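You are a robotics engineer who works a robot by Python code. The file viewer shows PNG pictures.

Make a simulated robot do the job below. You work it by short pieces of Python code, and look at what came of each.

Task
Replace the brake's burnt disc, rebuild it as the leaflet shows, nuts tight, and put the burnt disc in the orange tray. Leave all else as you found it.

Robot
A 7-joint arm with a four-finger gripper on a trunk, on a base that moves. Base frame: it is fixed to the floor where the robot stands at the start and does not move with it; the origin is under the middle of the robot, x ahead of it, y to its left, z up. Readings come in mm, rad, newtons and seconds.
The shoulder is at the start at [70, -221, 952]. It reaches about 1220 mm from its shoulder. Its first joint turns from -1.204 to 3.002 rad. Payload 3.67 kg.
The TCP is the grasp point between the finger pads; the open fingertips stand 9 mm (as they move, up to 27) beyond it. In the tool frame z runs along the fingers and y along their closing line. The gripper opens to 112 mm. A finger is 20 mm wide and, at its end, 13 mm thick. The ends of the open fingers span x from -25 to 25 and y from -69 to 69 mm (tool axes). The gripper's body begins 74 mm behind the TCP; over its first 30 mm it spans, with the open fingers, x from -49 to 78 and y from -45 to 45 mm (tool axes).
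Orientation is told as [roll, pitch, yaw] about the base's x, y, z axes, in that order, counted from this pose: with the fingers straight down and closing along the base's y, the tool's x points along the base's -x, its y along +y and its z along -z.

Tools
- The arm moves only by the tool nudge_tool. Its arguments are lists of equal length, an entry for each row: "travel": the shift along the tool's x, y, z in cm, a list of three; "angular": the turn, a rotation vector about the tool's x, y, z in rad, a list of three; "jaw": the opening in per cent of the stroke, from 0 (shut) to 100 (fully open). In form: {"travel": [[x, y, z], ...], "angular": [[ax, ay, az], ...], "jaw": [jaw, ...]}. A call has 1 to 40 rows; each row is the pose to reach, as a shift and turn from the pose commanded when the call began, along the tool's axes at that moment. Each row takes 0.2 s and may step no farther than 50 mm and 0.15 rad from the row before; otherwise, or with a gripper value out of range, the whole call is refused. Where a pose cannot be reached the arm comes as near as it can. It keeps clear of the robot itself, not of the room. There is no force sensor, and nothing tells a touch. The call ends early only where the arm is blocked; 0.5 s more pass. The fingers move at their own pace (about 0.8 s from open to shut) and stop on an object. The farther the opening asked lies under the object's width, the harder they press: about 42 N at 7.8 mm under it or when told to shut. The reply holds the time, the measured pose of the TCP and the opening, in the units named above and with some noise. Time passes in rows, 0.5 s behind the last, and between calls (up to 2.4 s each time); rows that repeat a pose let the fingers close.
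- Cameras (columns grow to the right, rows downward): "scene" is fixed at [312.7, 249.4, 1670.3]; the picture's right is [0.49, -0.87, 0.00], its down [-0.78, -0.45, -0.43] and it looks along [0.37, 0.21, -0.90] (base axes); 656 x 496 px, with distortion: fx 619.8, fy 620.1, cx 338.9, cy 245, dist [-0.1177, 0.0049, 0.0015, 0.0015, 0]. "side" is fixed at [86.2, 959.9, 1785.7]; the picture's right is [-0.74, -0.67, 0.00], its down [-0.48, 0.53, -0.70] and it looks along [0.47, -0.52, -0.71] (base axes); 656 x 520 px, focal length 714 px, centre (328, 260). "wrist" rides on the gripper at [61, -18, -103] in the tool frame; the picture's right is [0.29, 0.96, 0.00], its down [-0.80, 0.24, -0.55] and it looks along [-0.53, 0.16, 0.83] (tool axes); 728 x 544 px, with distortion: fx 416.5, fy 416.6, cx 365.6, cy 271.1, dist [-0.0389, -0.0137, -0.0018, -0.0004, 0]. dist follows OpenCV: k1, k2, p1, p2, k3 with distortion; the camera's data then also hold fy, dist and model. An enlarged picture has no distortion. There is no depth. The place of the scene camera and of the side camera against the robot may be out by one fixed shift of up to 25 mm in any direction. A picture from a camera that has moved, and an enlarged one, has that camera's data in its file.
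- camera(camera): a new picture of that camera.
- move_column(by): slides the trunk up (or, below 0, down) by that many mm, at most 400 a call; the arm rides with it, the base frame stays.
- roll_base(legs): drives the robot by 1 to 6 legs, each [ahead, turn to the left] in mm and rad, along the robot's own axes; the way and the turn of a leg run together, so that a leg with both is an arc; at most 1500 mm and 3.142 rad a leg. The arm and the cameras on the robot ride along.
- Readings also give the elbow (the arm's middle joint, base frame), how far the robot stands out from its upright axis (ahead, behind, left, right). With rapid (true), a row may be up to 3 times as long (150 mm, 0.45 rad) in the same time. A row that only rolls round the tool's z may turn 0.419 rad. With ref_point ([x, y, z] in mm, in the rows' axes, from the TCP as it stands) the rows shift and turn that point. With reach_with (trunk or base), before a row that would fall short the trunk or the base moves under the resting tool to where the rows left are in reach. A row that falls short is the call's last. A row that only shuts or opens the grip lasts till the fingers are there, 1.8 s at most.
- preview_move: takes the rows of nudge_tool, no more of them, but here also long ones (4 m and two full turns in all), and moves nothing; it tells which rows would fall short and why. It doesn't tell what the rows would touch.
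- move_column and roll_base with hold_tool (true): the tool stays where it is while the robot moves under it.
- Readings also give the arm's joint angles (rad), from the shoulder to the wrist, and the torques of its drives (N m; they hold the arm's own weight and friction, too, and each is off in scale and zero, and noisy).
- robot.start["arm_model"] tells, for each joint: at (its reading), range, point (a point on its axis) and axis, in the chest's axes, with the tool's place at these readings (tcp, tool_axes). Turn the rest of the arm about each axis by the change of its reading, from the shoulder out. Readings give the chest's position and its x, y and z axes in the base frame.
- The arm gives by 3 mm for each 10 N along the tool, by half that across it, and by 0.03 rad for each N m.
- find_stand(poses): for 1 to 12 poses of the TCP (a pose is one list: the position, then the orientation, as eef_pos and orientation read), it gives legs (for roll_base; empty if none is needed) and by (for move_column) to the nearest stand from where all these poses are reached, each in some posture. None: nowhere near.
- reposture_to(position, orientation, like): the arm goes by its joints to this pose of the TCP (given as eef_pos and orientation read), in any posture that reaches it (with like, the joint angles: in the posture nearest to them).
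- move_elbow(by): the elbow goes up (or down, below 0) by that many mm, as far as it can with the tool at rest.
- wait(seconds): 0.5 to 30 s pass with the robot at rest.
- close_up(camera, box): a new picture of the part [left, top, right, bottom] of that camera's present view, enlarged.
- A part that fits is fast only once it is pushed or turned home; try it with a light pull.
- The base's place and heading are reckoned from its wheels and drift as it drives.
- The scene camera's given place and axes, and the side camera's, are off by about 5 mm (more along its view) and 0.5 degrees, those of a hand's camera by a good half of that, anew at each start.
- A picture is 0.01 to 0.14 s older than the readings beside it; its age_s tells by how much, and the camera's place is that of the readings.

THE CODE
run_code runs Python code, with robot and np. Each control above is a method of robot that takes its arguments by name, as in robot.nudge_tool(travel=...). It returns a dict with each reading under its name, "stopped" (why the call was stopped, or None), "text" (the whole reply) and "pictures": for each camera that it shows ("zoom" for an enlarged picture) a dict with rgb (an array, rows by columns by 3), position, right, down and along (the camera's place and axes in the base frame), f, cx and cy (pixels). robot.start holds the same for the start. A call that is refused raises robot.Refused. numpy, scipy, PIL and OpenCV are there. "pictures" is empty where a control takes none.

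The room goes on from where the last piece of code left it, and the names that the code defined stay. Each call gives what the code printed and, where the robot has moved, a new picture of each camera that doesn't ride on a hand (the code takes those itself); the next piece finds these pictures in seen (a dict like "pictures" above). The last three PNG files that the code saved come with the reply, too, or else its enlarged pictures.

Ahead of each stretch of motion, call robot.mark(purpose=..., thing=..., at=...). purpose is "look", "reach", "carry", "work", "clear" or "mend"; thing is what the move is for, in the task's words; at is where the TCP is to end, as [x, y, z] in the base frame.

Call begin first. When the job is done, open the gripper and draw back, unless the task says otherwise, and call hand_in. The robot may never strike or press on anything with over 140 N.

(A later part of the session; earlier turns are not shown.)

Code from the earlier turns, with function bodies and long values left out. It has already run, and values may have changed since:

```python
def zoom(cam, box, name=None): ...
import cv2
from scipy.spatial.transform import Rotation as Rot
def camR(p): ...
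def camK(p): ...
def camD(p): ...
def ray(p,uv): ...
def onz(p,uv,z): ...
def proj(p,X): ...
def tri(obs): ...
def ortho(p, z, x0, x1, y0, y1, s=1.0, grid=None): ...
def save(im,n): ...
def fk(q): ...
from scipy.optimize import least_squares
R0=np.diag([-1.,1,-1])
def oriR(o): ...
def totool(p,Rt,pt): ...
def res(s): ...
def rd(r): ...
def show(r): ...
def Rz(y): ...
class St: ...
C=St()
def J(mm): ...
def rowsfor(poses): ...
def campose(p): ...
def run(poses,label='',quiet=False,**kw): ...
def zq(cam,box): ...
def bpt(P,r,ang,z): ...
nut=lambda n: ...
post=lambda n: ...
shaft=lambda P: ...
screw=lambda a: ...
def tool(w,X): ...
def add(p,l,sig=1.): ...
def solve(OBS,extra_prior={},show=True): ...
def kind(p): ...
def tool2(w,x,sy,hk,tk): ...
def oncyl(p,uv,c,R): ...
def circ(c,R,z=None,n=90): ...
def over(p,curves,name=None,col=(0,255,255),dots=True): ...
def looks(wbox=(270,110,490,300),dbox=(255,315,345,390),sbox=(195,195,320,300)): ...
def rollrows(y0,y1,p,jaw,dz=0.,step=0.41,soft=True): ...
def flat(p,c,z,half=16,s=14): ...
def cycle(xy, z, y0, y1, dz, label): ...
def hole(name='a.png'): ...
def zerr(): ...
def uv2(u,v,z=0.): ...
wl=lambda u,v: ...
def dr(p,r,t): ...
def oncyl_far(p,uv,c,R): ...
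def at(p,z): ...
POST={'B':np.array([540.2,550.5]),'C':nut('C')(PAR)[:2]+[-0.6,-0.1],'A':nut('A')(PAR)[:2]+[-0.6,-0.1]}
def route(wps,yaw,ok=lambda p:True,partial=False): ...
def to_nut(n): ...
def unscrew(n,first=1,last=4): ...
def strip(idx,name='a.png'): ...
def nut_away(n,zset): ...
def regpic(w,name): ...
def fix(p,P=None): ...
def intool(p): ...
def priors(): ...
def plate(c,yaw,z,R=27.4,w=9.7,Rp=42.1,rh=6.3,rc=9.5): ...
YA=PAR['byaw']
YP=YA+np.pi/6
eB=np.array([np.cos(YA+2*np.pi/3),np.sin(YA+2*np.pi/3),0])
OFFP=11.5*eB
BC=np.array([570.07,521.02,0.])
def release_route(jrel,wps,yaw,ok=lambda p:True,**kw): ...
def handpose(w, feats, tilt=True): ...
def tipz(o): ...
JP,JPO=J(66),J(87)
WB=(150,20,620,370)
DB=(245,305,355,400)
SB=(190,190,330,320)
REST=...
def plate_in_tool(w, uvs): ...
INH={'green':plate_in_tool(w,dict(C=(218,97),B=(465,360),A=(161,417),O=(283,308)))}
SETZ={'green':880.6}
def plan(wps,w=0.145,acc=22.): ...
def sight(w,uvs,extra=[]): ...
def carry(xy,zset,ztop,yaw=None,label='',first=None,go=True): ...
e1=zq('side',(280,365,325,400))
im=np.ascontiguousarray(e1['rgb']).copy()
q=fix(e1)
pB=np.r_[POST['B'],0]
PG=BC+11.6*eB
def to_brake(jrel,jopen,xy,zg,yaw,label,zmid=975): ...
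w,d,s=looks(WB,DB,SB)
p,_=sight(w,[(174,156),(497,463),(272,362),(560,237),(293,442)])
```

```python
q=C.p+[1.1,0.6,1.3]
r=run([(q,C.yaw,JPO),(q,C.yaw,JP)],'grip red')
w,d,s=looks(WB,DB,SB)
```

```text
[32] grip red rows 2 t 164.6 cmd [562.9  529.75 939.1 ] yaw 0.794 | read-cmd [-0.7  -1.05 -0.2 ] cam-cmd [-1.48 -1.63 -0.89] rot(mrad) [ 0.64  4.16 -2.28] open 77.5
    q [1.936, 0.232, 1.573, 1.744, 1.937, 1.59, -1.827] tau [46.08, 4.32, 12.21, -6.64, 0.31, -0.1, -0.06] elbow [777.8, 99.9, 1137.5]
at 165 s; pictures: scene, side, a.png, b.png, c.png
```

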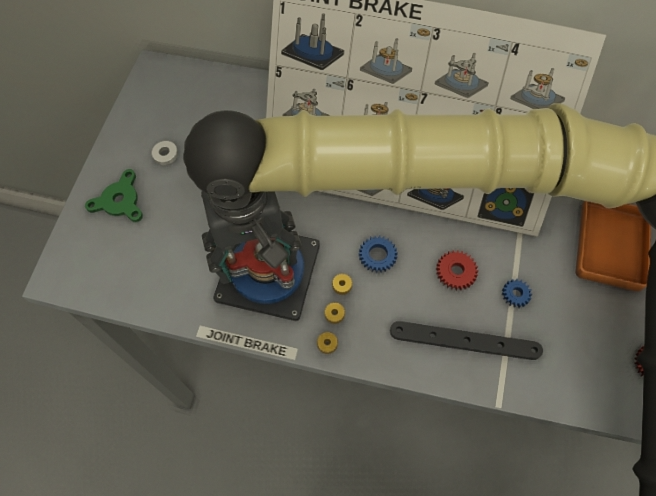

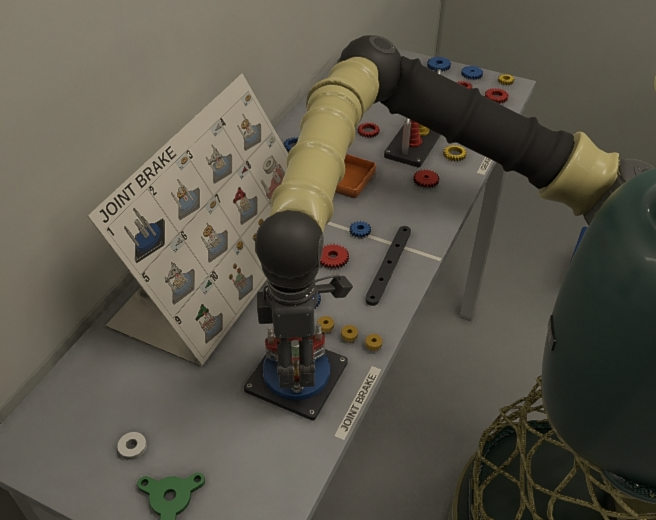

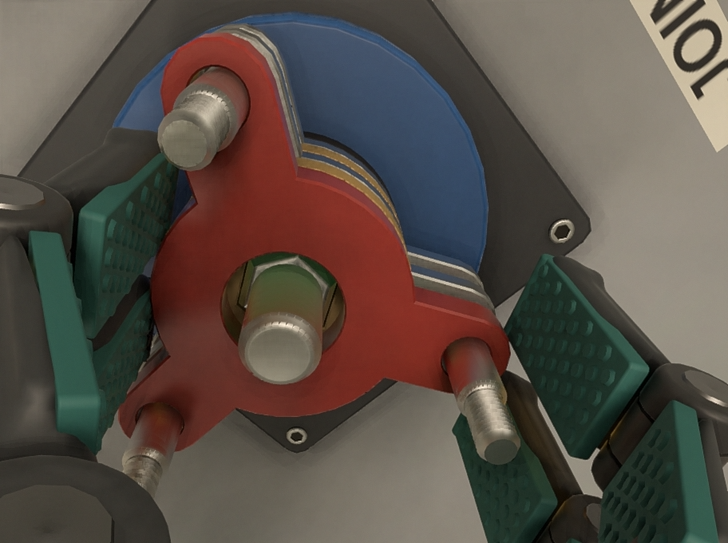

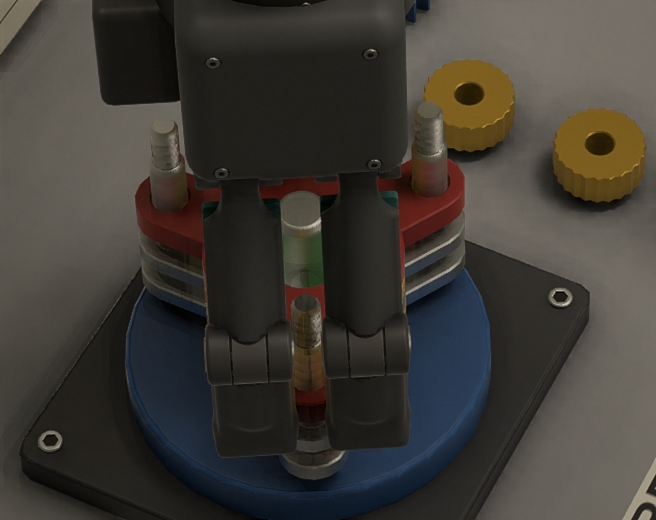

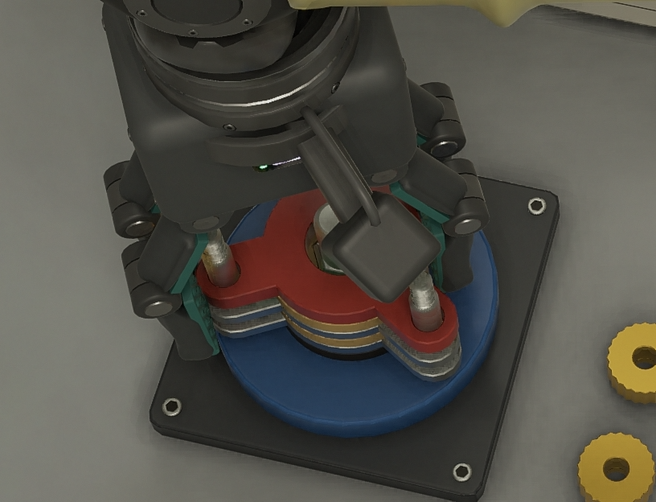

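```python
robot.mark(purpose='carry',thing='red plate',at=list(at(REST['red']+OFFP,881)))
r=run(plan([dict(p=at(PG+[0.3,0.2,0],C.p[2]+8),v=5),dict(p=at(PG+[0.3,0.2,0],990),v=9)]),'lift red')
w,d,s=looks(WB,DB,SB)
```

```text
[33] lift red rows 7 t 166.4 cmd [562.1  529.35 990.  ] yaw 0.794 | read-cmd [-1.    0.25  0.6 ] cam-cmd [-0.55  0.08  0.46] rot(mrad) [ 0.36  2.08 -0.75] open 77.5
    q [1.984, 0.222, 1.609, 1.691, 1.991, 1.644, -1.85] tau [46.34, 4.63, 13.91, -8.27, 0.13, -0.01, 0.13] elbow [765.6, 95.9, 1161.8]
at 166 s; pictures: scene, side, a.png, b.png, c.png
```

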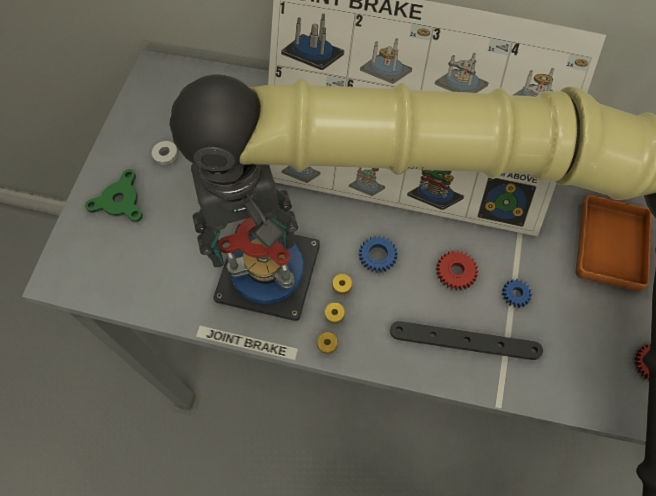

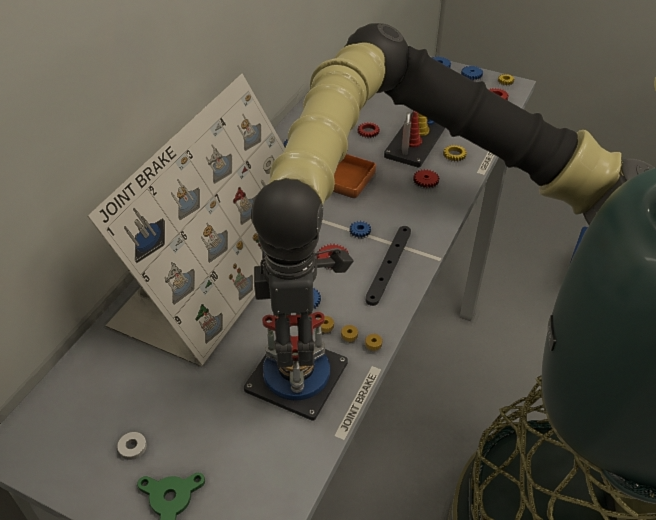

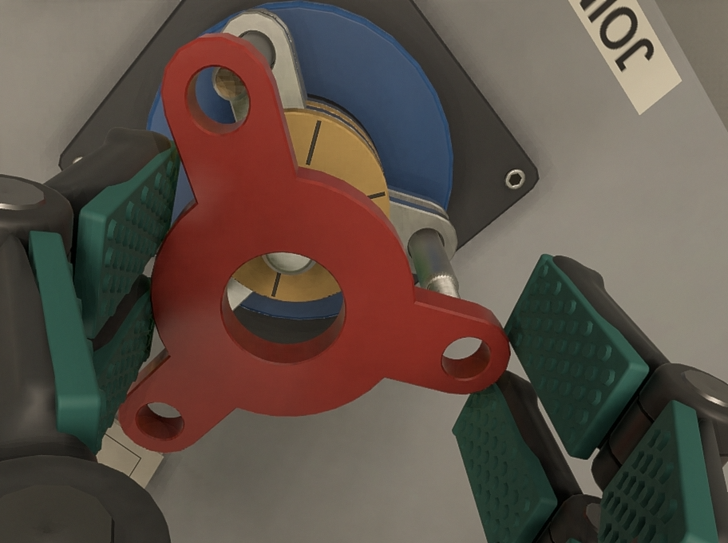

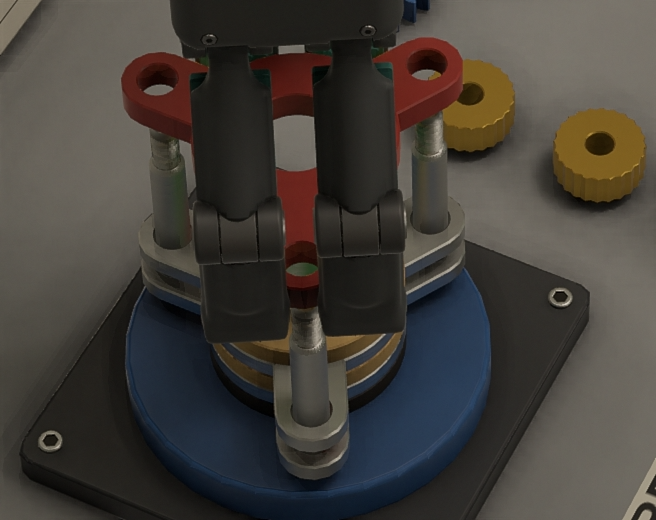

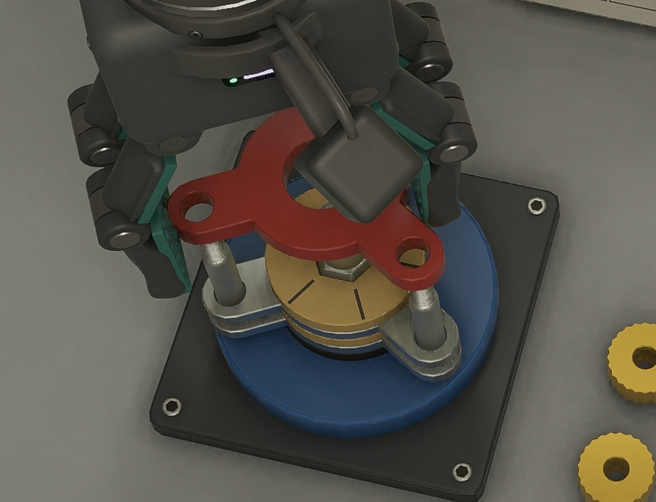

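```python
INH['red']=plate_in_tool(w,dict(C=(218,97),B=(465,360),A=(160,419),O=(283,306)))
REST['red']=uv2(-48,250)
r=carry(REST['red']+OFFP,880.3,1000,label='set red')
w=zq('wrist',WB); save(w['rgb'],'a.png')
dS=zq('side',(255,315,345,390)); save(dS['rgb'],'b.png'); sS=zq('scene',(220,215,310,290)); save(sS['rgb'],'c.png')
```

```text
plate in tool [  0.14 -11.91  14.28  -9.98  -4.74   1.18] res 2.3
[34] set red rows 14 t 169.5 cmd [448.87 757.2  880.3 ] yaw 0.794 | read-cmd [-1.47  0.1   1.3 ] cam-cmd [-1.21 -0.43  1.9 ] rot(mrad) [-1.85 -0.26 -1.98] open 77.5
    q [1.876, -0.278, 1.511, 1.157, 1.897, 1.56, -1.922] tau [46.02, 12.54, 10.83, -6.32, 0.05, 0.0, 0.12] elbow [620.1, 308.8, 1097.8]
at 170 s; pictures: scene, side, a.png, b.png, c.png
```

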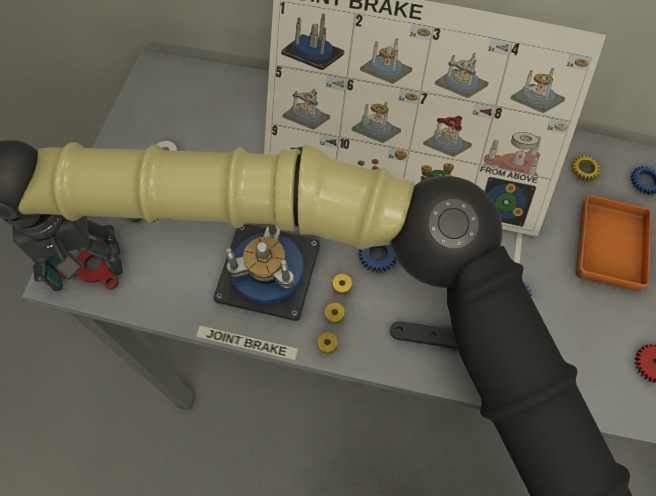

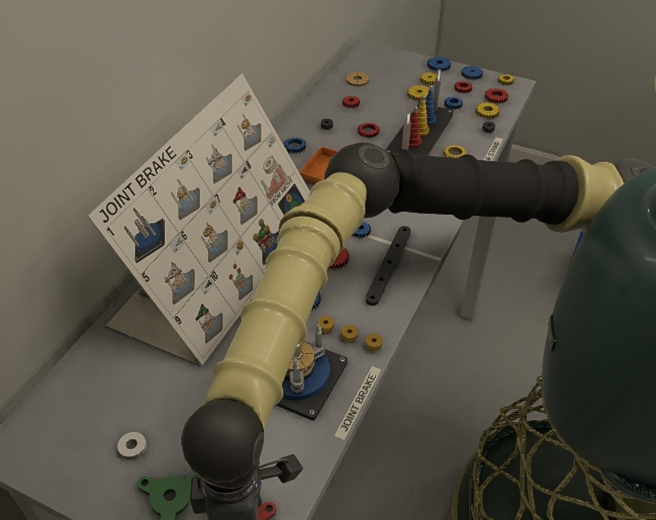

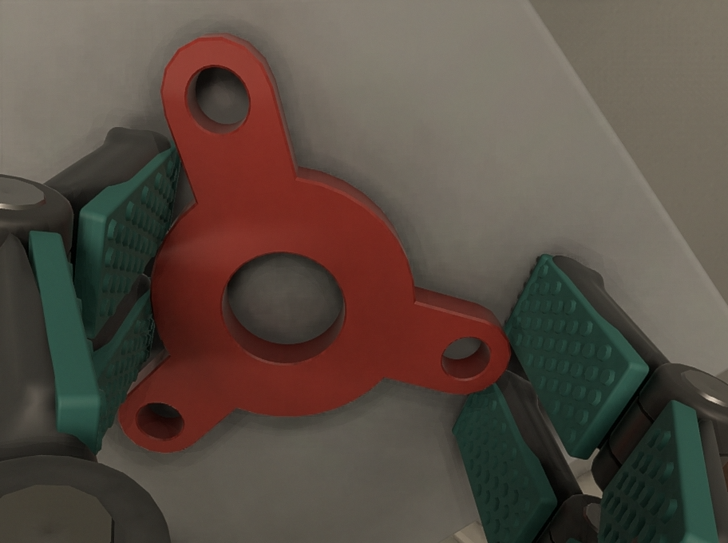

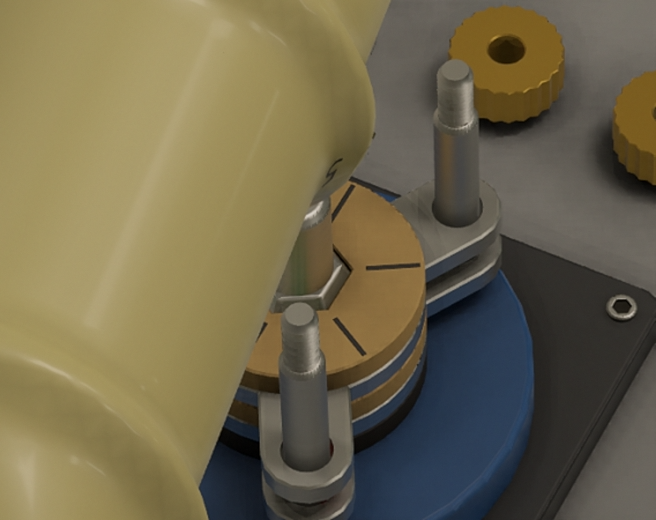

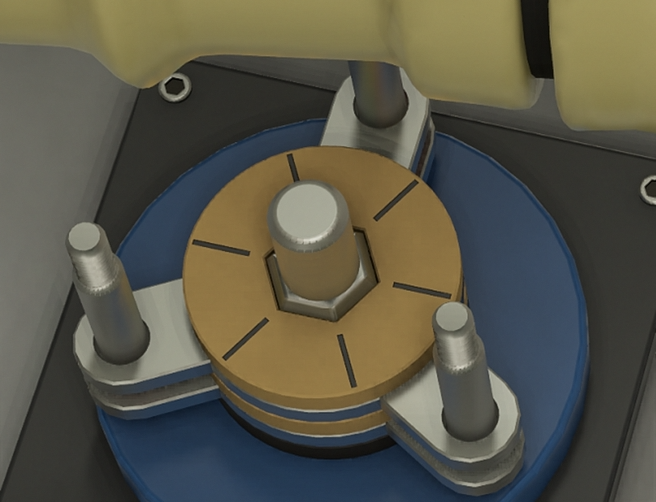

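```python
SETZ['red']=880.3
G=np.array([onz(fix(sS),uv,914.8) for uv in[(192,243),(224,358),(353,386),(450,295),(417,182),(290,155)]]); c=G.mean(0)
an=np.arctan2(G[:,1]-c[1],G[:,0]-c[0]); HEX=np.angle(np.exp(6j*an).mean())/6; print('disc centre',c,'groove angle',HEX,np.degrees(HEX-YA),np.linalg.norm(G-c,axis=1))
eA=np.array([np.cos(YA),np.sin(YA),0]); OFFD=15*eA; DG=BC+OFFD; JDO,JD=J(63),J(45)
robot.mark(purpose='reach',thing='top disc',at=list(at(DG,934.5)))
r=to_brake(JPO,JDO,DG+[0.5,0.3,0],935.2,YA,'around disc3')
WD=(150,0,620,350)
w,d,s=looks(WD,DB,SB)
```

```text
disc centre [570.31 521.17 914.8 ] groove angle -0.2477380950605382 -29.688366472439572 [27.01 26.82 26.72 26.83 26.9  26.73]
[35] around disc3 rows 17 t 173.5 cmd [585.02 525.33 935.2 ] yaw 0.270 | read-cmd [-1.32  1.57  0.1 ] cam-cmd [-0.9   1.09 -0.23] rot(mrad) [-1.15 -2.02  1.76] open 62.6
    q [1.99, 0.251, 1.494, 1.733, 1.972, 1.541, -1.365] tau [46.54, 6.4, 11.81, -7.91, -0.02, -0.16, 0.02] elbow [775.2, 85.1, 1156.9]
at 174 s; pictures: scene, side, a.png, b.png, c.png
```

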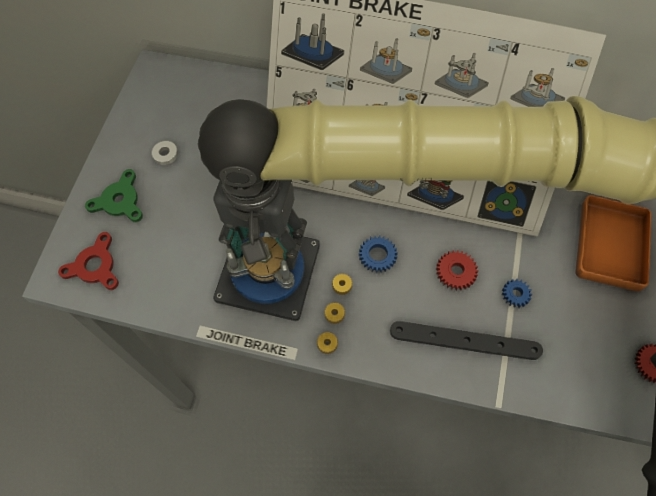

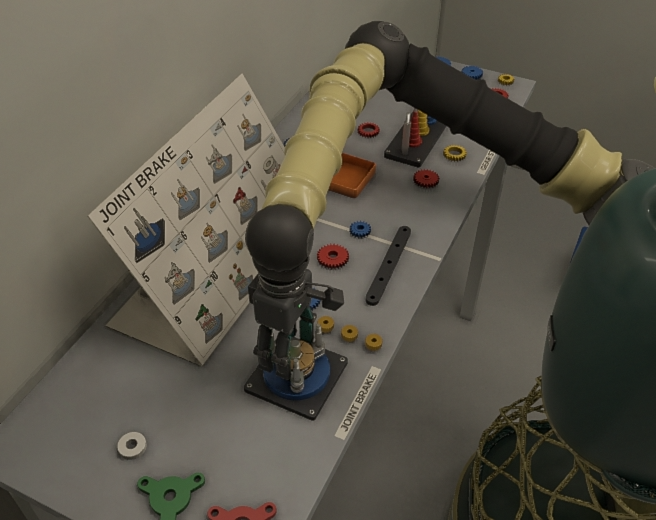

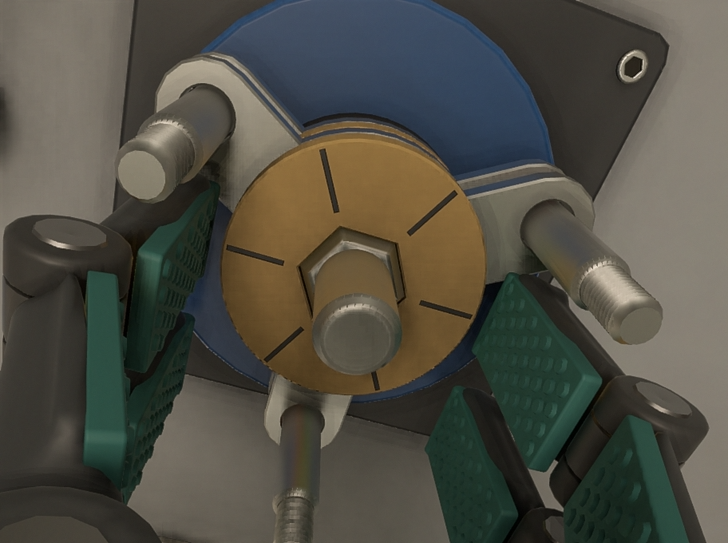

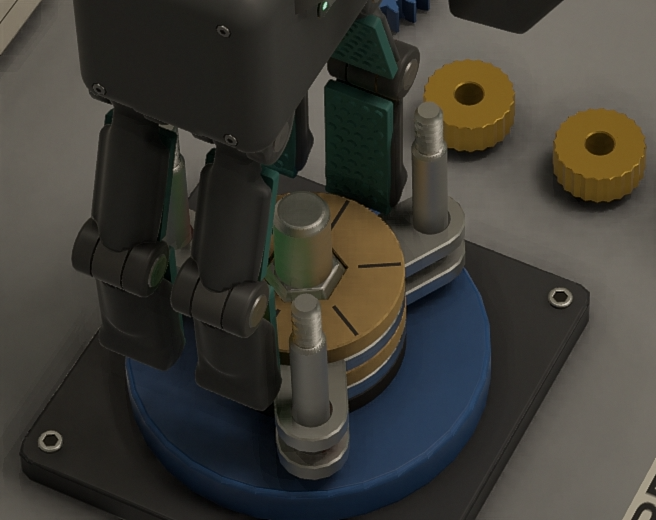

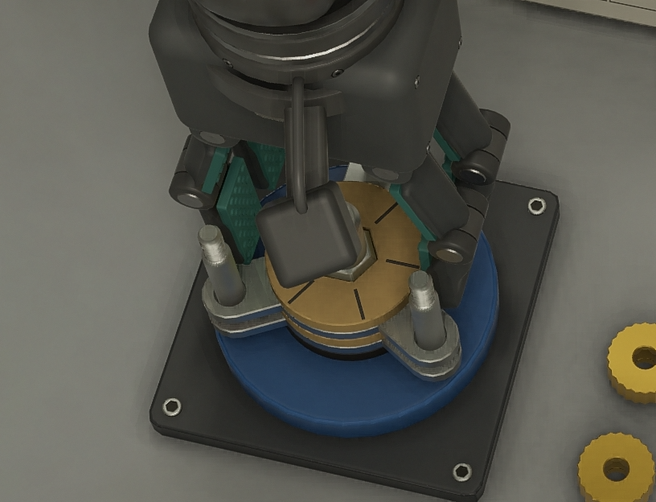

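```python
def disc_in_tool(w,outer,inner=[],x0=(15,0,19)):
    q=intool(w); 
    pts=[(uv,26.85) for uv in outer]+[(uv,None) for uv in inner]
    G=np.array([onz(q,uv,x0[2]) for uv,_ in pts]); an=np.arctan2(G[:,1]-x0[1],G[:,0]-x0[0])
    a0=np.angle(np.exp(6j*(an-np.pi/6)).mean())/6; ks=np.round((an-np.pi/6-a0)/(np.pi/3))
    def res(x):
        R=Rot.from_rotvec(x[3:6]/1000).as_matrix(); o=[]
        for (uv,rr),k in zip(pts,ks):
            a=np.pi/6+k*np.pi/3; rr=rr or x[6]; o.append(proj(q,x[:3]+R@np.array([rr*np.cos(a),rr*np.sin(a),0]))[0]-uv)
        return np.r_[np.concatenate(o),x[3:5]/15,(x[6]-14.8)/1]
    s=least_squares(res,[*x0,0,0,a0*1000,14.8]); print('disc in tool',s.x,'res',np.abs(s.fun).max().round(1)); return s.x
p,_=sight(w,[(141,175),(641,325),(359,343),(633,66)])
x=disc_in_tool(w,[(323,149),(455,193),(471,317),(378,390),(266,360),(227,248)],[(336,212),(409,233),(420,303),(302,329),(284,264)])
print('tips at grip',p[2]-tipz(55.4))
```

```text
TCP by sight - cmd [-1.05  0.23 -0.58] rot [-2.57 -5.58 -1.48] res 2.5
disc in tool [14.61 -0.66 19.38 -2.6   1.75 -3.67 15.15] res 1.0
tips at grip 909.281554227366
at 174 s; pictures: none, as the robot has not moved
```

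```python
def T2W(v): return (Rz(C.yaw)@R0)@np.array(v,float)
q=C.p+T2W([0,-0.5,-0.2])
r=run([(q,C.yaw,JD),(q,C.yaw,JD)],'grip disc3')
w,d,s=looks(WD,DB,SB)
```

```text
[36] grip disc3 rows 2 t 174.3 cmd [585.16 524.85 935.4 ] yaw 0.270 | read-cmd [-0.26  0.45  1.1 ] cam-cmd [-1.19  0.36  0.63] rot(mrad) [ 1.4  -1.61  2.25] open 55.6
    q [1.99, 0.251, 1.496, 1.731, 1.972, 1.541, -1.365] tau [44.41, 3.19, 11.62, -7.63, 0.13, 0.04, 0.05] elbow [775.2, 85.1, 1156.9]
at 174 s; pictures: scene, side, a.png, b.png, c.png
```

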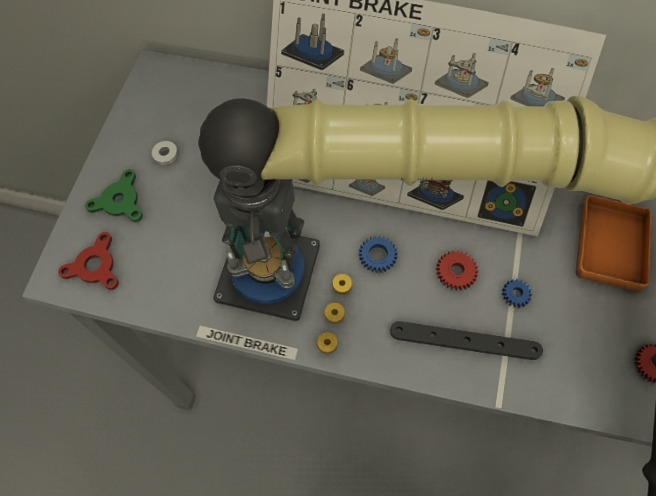

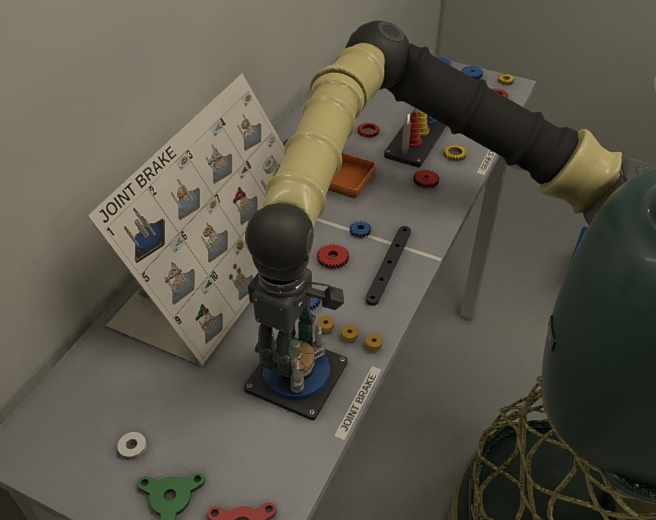

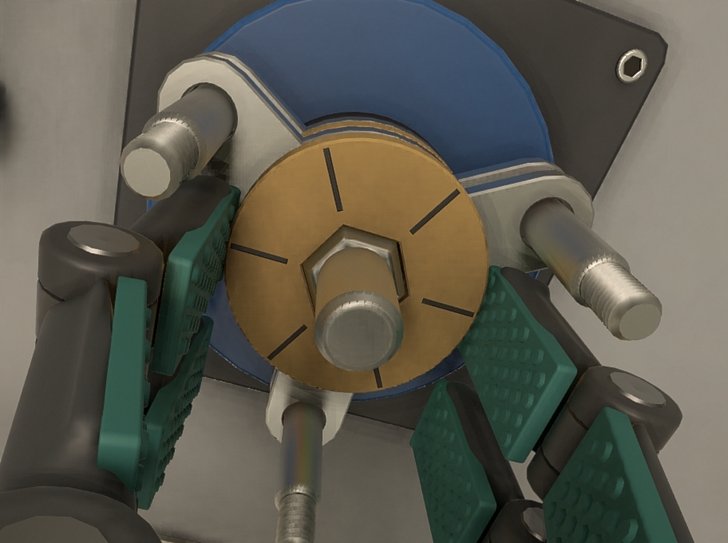

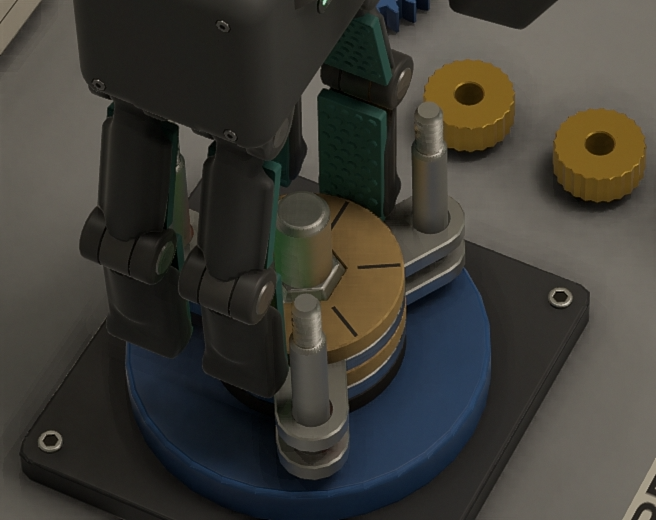

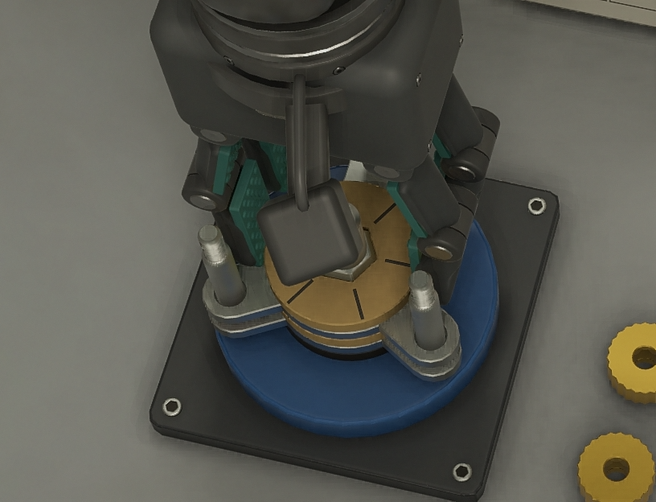

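```python
REST['disc3']=uv2(158,125)
robot.mark(purpose='carry',thing='top disc',at=list(at(REST['disc3']+OFFD,884)))
r=run(plan([dict(p=C.p+[0,0,10],v=5),dict(p=at(C.p,992),v=11)]),'lift disc3')
w,d,s=looks(WD,DB,SB)
```

```text
[37] lift disc3 rows 7 t 176.2 cmd [585.16 524.85 992.  ] yaw 0.270 | read-cmd [1.44 0.45 0.9 ] cam-cmd [ 0.08 -0.57  0.12] rot(mrad) [-1.54 -3.17  1.76] open 55.6
    q [2.042, 0.246, 1.534, 1.679, 2.03, 1.602, -1.393] tau [45.54, 6.1, 11.79, -8.17, 0.21, -0.09, 0.17] elbow [762.6, 79.7, 1181.4]
at 176 s; pictures: scene, side, a.png, b.png, c.png
```

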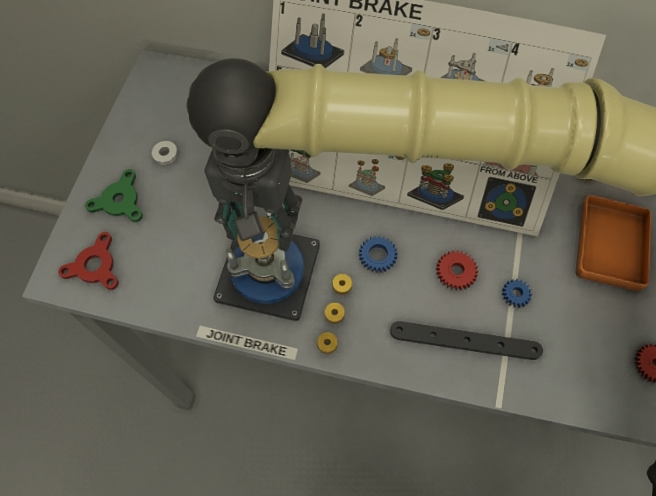

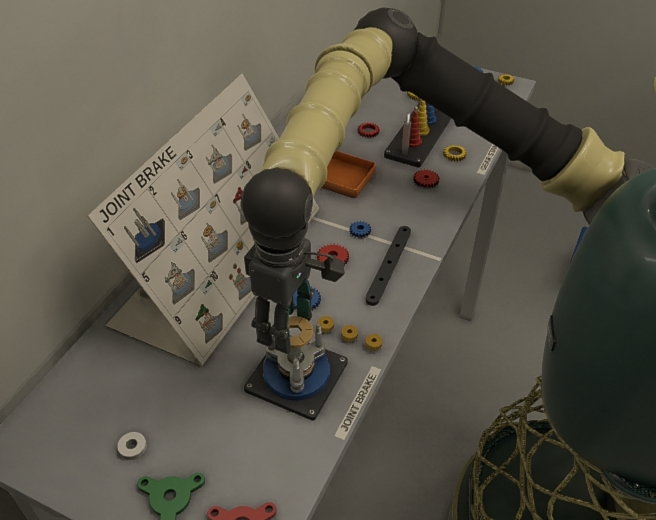

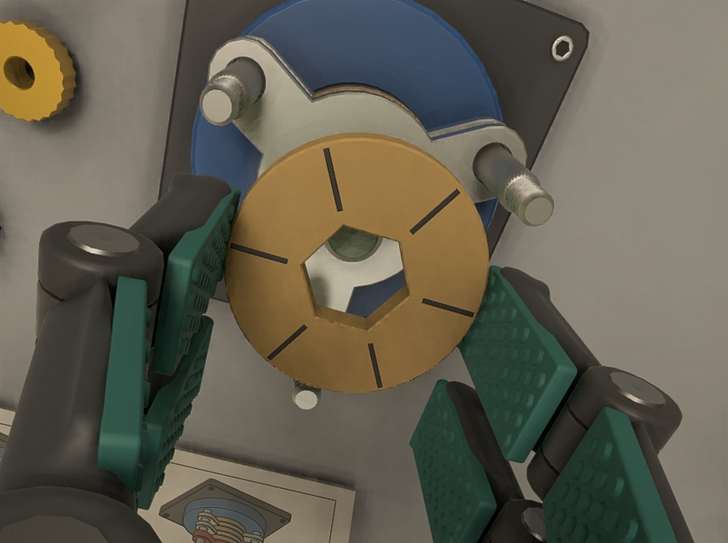

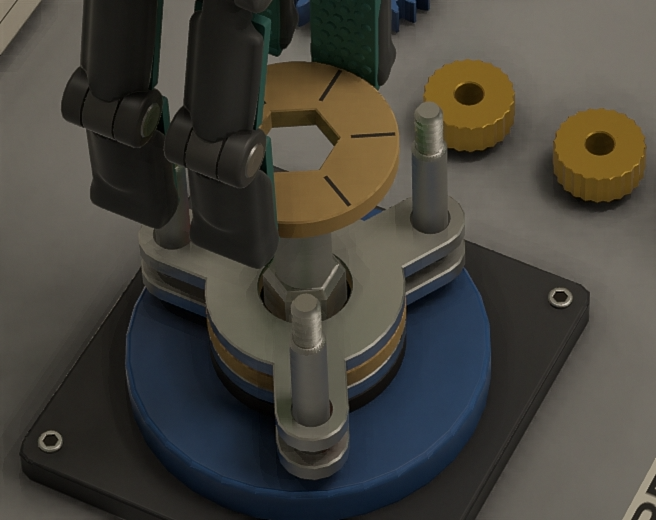

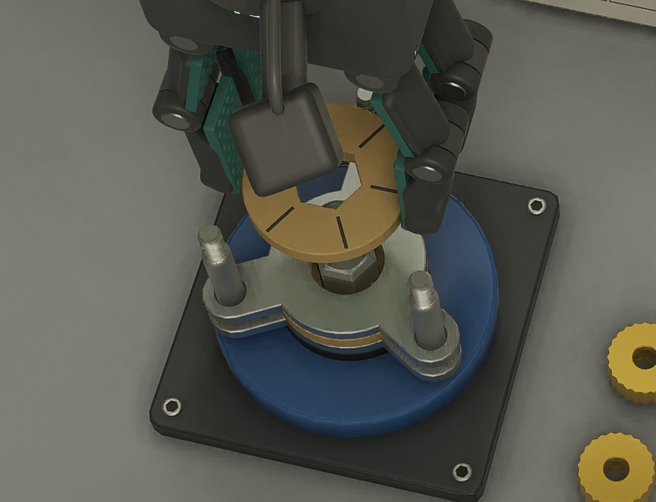

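```python
INH['disc3']=disc_in_tool(w,[(327,148),(458,191),(474,315),(380,388),(269,358),(231,246)],[(340,210),(413,231),(423,300),(372,344),(305,327),(287,261)])
r=carry(REST['disc3']+OFFD,884.0,1002,label='set disc3')
w=zq('wrist',WD); save(w['rgb'],'a.png')
dS=zq('side',(255,315,345,390)); save(dS['rgb'],'b.png'); sS=zq('scene',(220,215,310,290)); save(sS['rgb'],'c.png')
```

```text
disc in tool [14.98 -0.   20.17  0.13  0.9  -2.56 15.22] res 1.3
[38] set disc3 rows 12 t 178.9 cmd [703.44 687.72 884.  ] yaw 0.270 | read-cmd [ 0.36 -0.22  2.7 ] cam-cmd [-0.2  -0.34  2.17] rot(mrad) [-1.03 -3.72  0.74] open 55.6
    q [1.864, 0.005, 1.426, 1.131, 1.892, 1.569, -1.719] tau [50.32, 5.62, 9.93, -4.3, 0.38, -0.17, 0.08] elbow [727.5, 205.5, 1098.2]
at 179 s; pictures: scene, side, a.png, b.png, c.png
```

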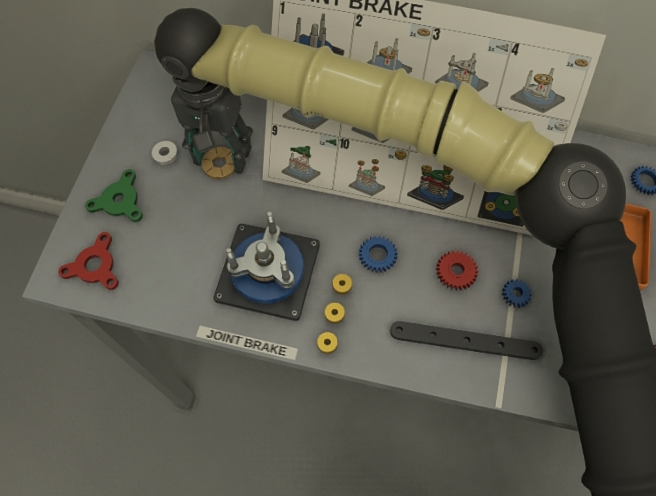

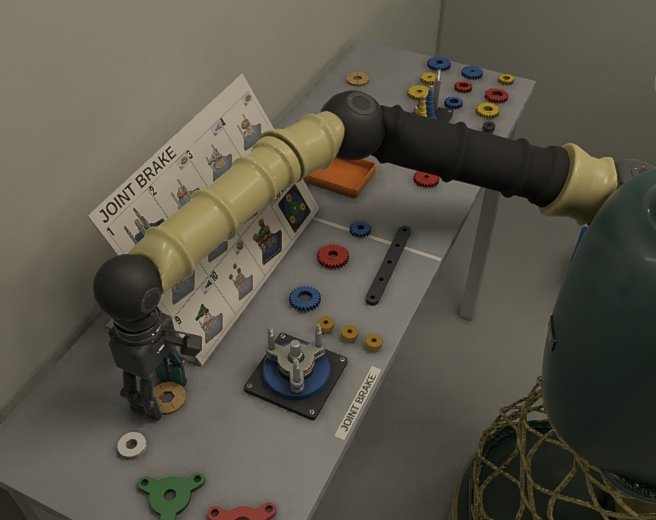

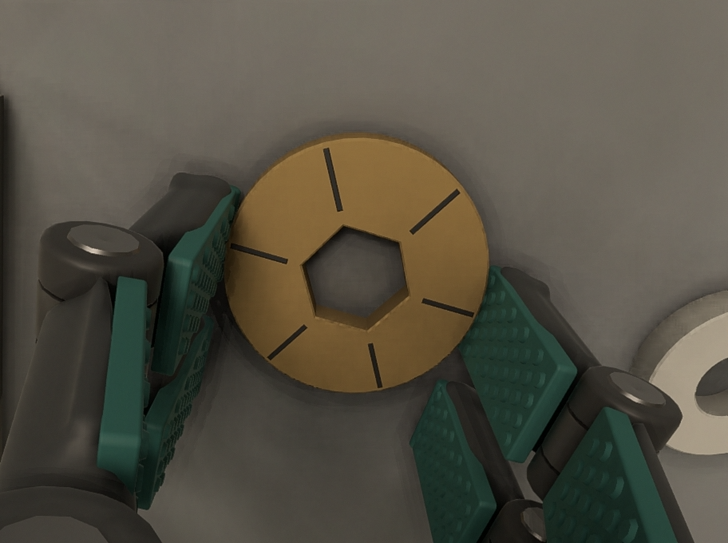

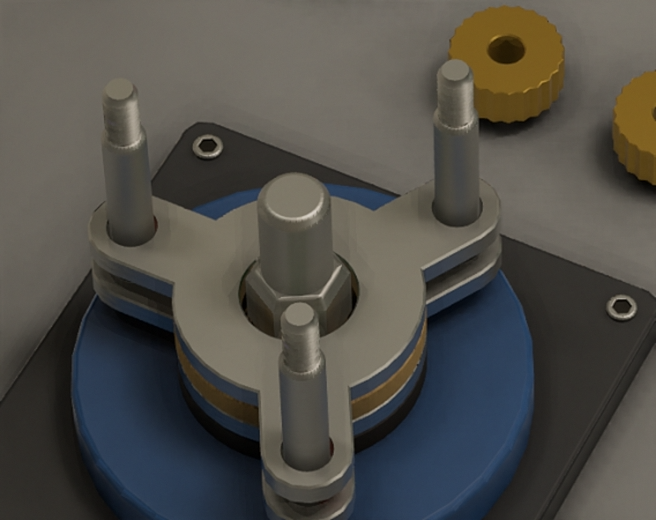

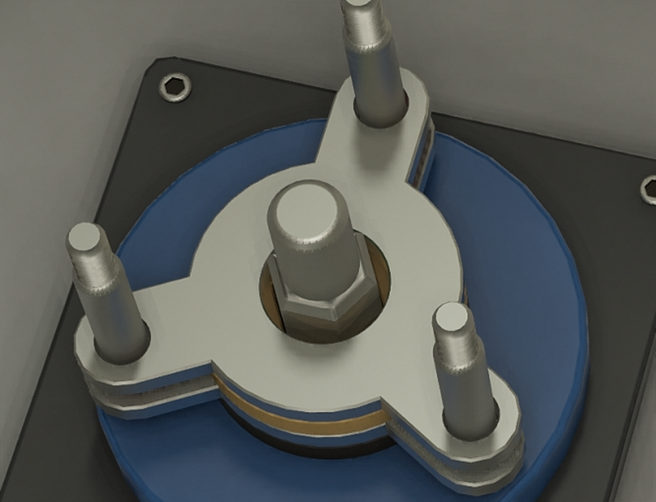

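```python
SETZ['disc3']=884.0
robot.mark(purpose='reach',thing='upper steel plate',at=list(at(PG,924.4)))
r=to_brake(JDO,JPO,PG+[0.9,0.3,0],924.8,YP,'around steel2')
w,d,s=looks(WB,DB,SB)
```

```text
[39] around steel2 rows 17 t 187.5 cmd [562.7  529.45 924.8 ] yaw 0.794 | read-cmd [-0.7  -0.05 -0.5 ] cam-cmd [-0.94 -0.06 -0.97] rot(mrad) [-0.88  0.61  1.92] open 86.6
    q [1.937, 0.229, 1.545, 1.749, 1.932, 1.566, -1.833] tau [47.03, 4.91, 12.49, -7.25, 0.2, -0.02, 0.07] elbow [775.1, 98.4, 1136.3]
at 188 s; pictures: scene, side, a.png, b.png, c.png
```

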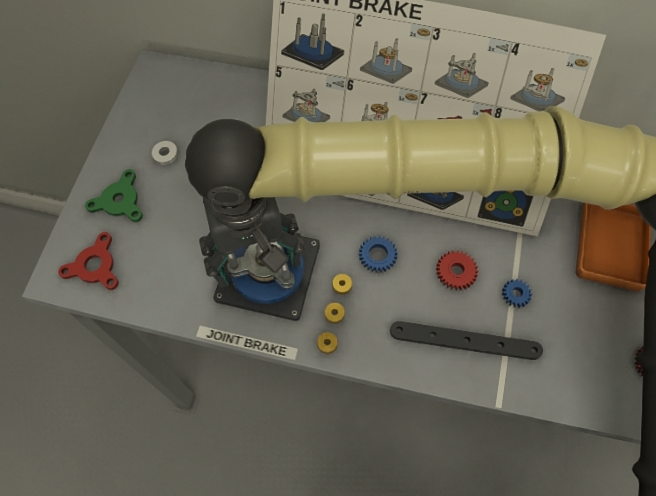

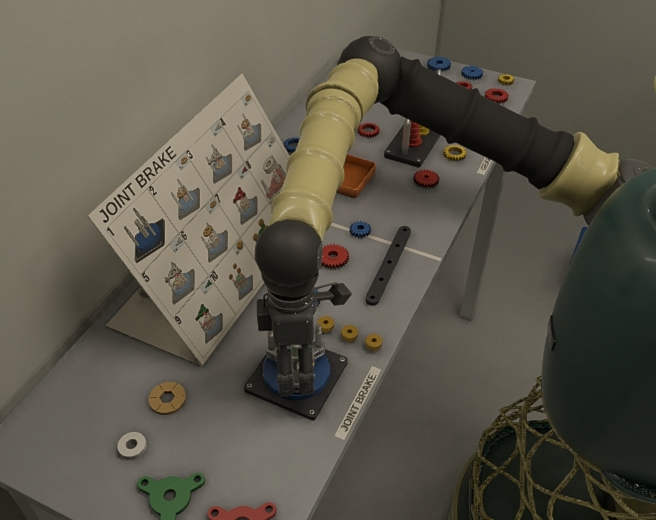

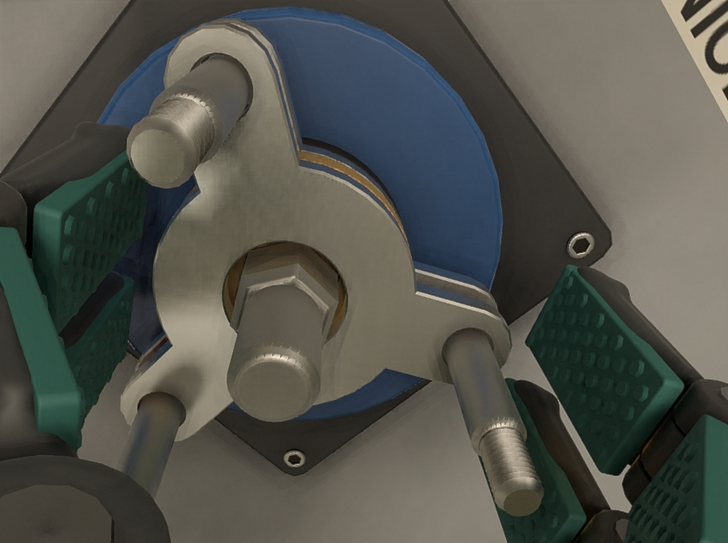

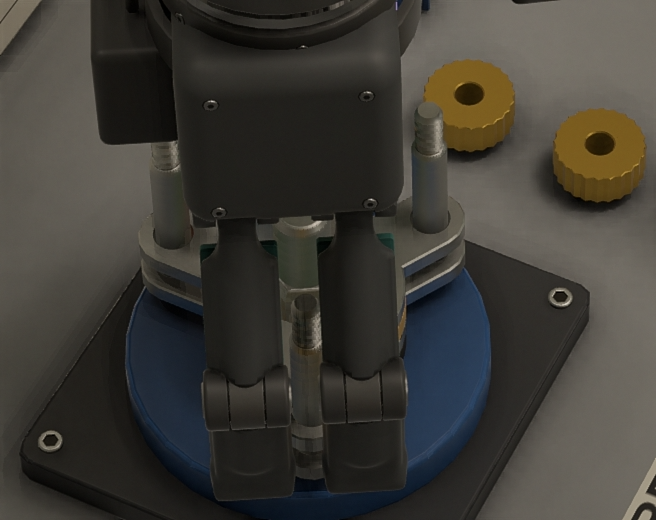

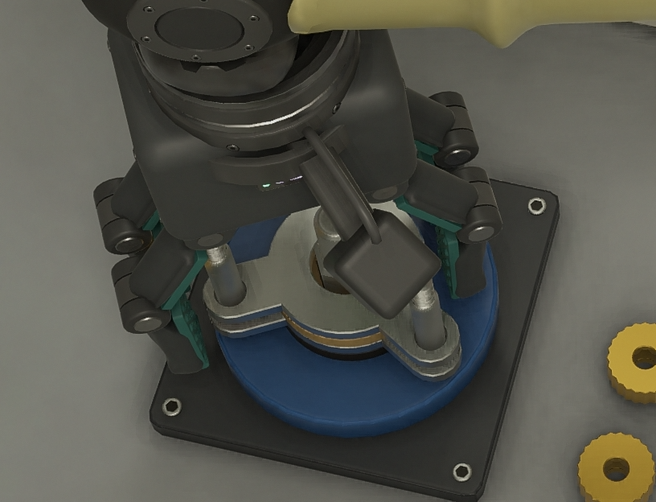

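```python
p,_=sight(w,[(157,156),(522,499),(271,391),(580,245),(294,459)])
tz=p[2]-tipz(77.5); off=(Rz(C.yaw)@R0).T@(p-at(PG,p[2])); print('tips at grip',tz,'xy off in tool',off)
assert 901.5<tz<904 and np.abs(off).max()<1.5
q=C.p-T2W([off[0],off[1],0])*0.7+[0,0,np.clip(902.9-tz,-1,1)]
r=run([(q,C.yaw,JP),(q,C.yaw,JP)],'grip steel2')
w,d,s=looks(WB,DB,SB)
```

```text
TCP by sight - cmd [-0.26  0.78 -0.77] rot [-2.28  0.8  -1.62] res 3.1
tips at grip 902.513729551734 xy off in tool [-1.22  0.3   0.  ]
[40] grip steel2 rows 2 t 188.0 cmd [562.25 528.7  925.19] yaw 0.794 | read-cmd [-0.25  1.   -0.09] cam-cmd [ 0.09 -1.27 -0.94] rot(mrad) [-2.51  0.53  2.32] open 77.7
    q [1.939, 0.232, 1.546, 1.752, 1.934, 1.566, -1.833] tau [45.88, 5.44, 12.09, -6.17, 0.28, 0.1, 0.17] elbow [776.5, 98.2, 1136.6]
at 188 s; pictures: scene, side, a.png, b.png, c.png
```

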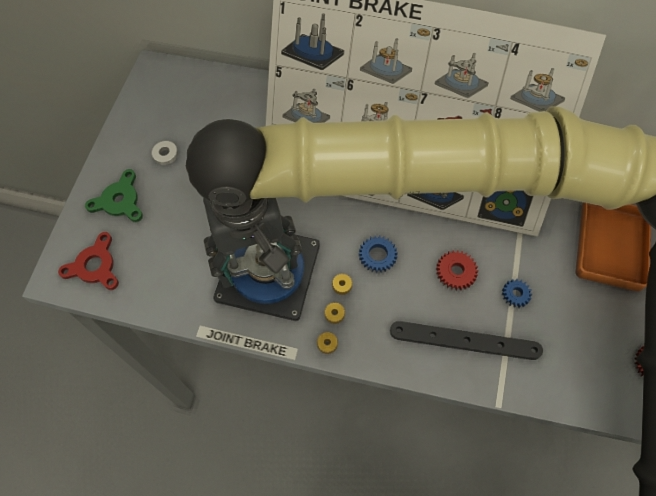

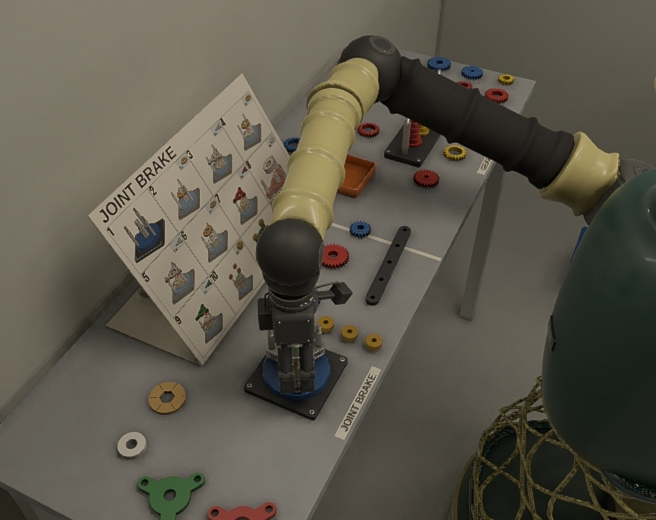

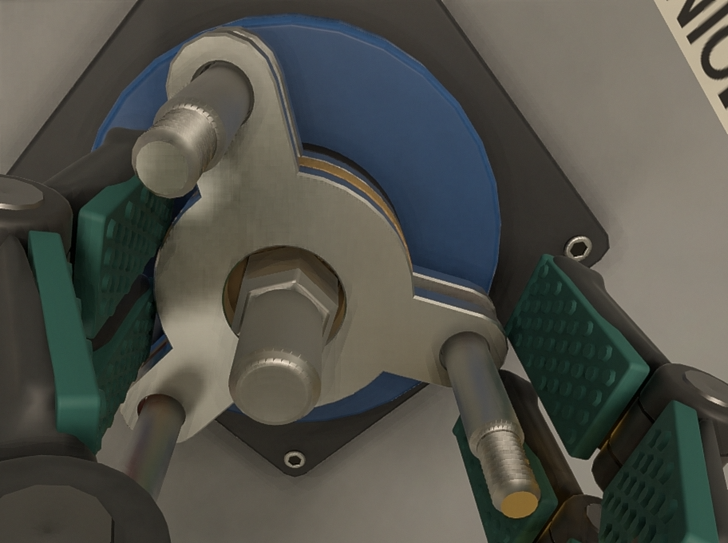

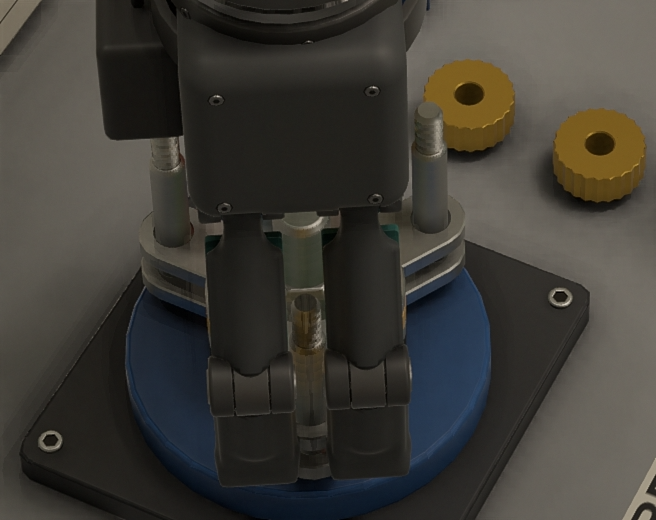

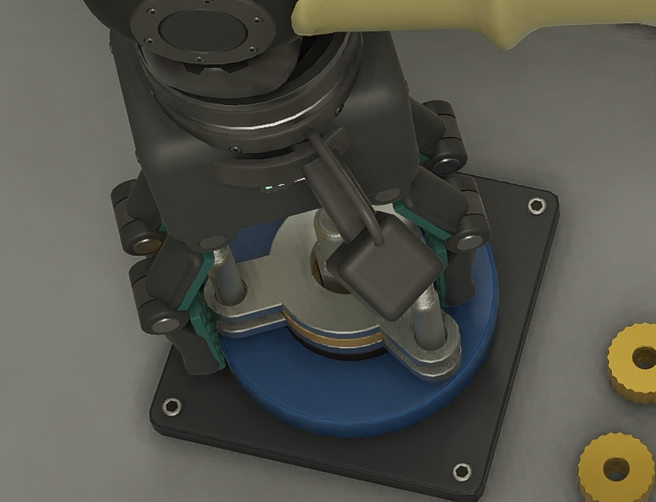

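```python
REST['steel2']=uv2(55,135)
robot.mark(purpose='carry',thing='upper steel plate',at=list(at(REST['steel2']+OFFP,880)))
r=run(plan([dict(p=at(PG+[0.3,0,0],C.p[2]+8),v=5),dict(p=at(PG+[0.3,0,0],990),v=9)]),'lift steel2')
w,d,s=looks(WB,DB,SB)
```

```text
[41] lift steel2 rows 8 t 190.0 cmd [562.1  529.15 990.  ] yaw 0.794 | read-cmd [-0.1   0.55  0.1 ] cam-cmd [-0.17  0.31 -0.13] rot(mrad) [-0.11  0.97  1.77] open 77.7
    q [2.0, 0.222, 1.593, 1.691, 2.0, 1.632, -1.861] tau [45.53, 5.76, 12.9, -9.82, 0.05, -0.11, 0.15] elbow [763.2, 95.3, 1164.0]
at 190 s; pictures: scene, side, a.png, b.png, c.png
```

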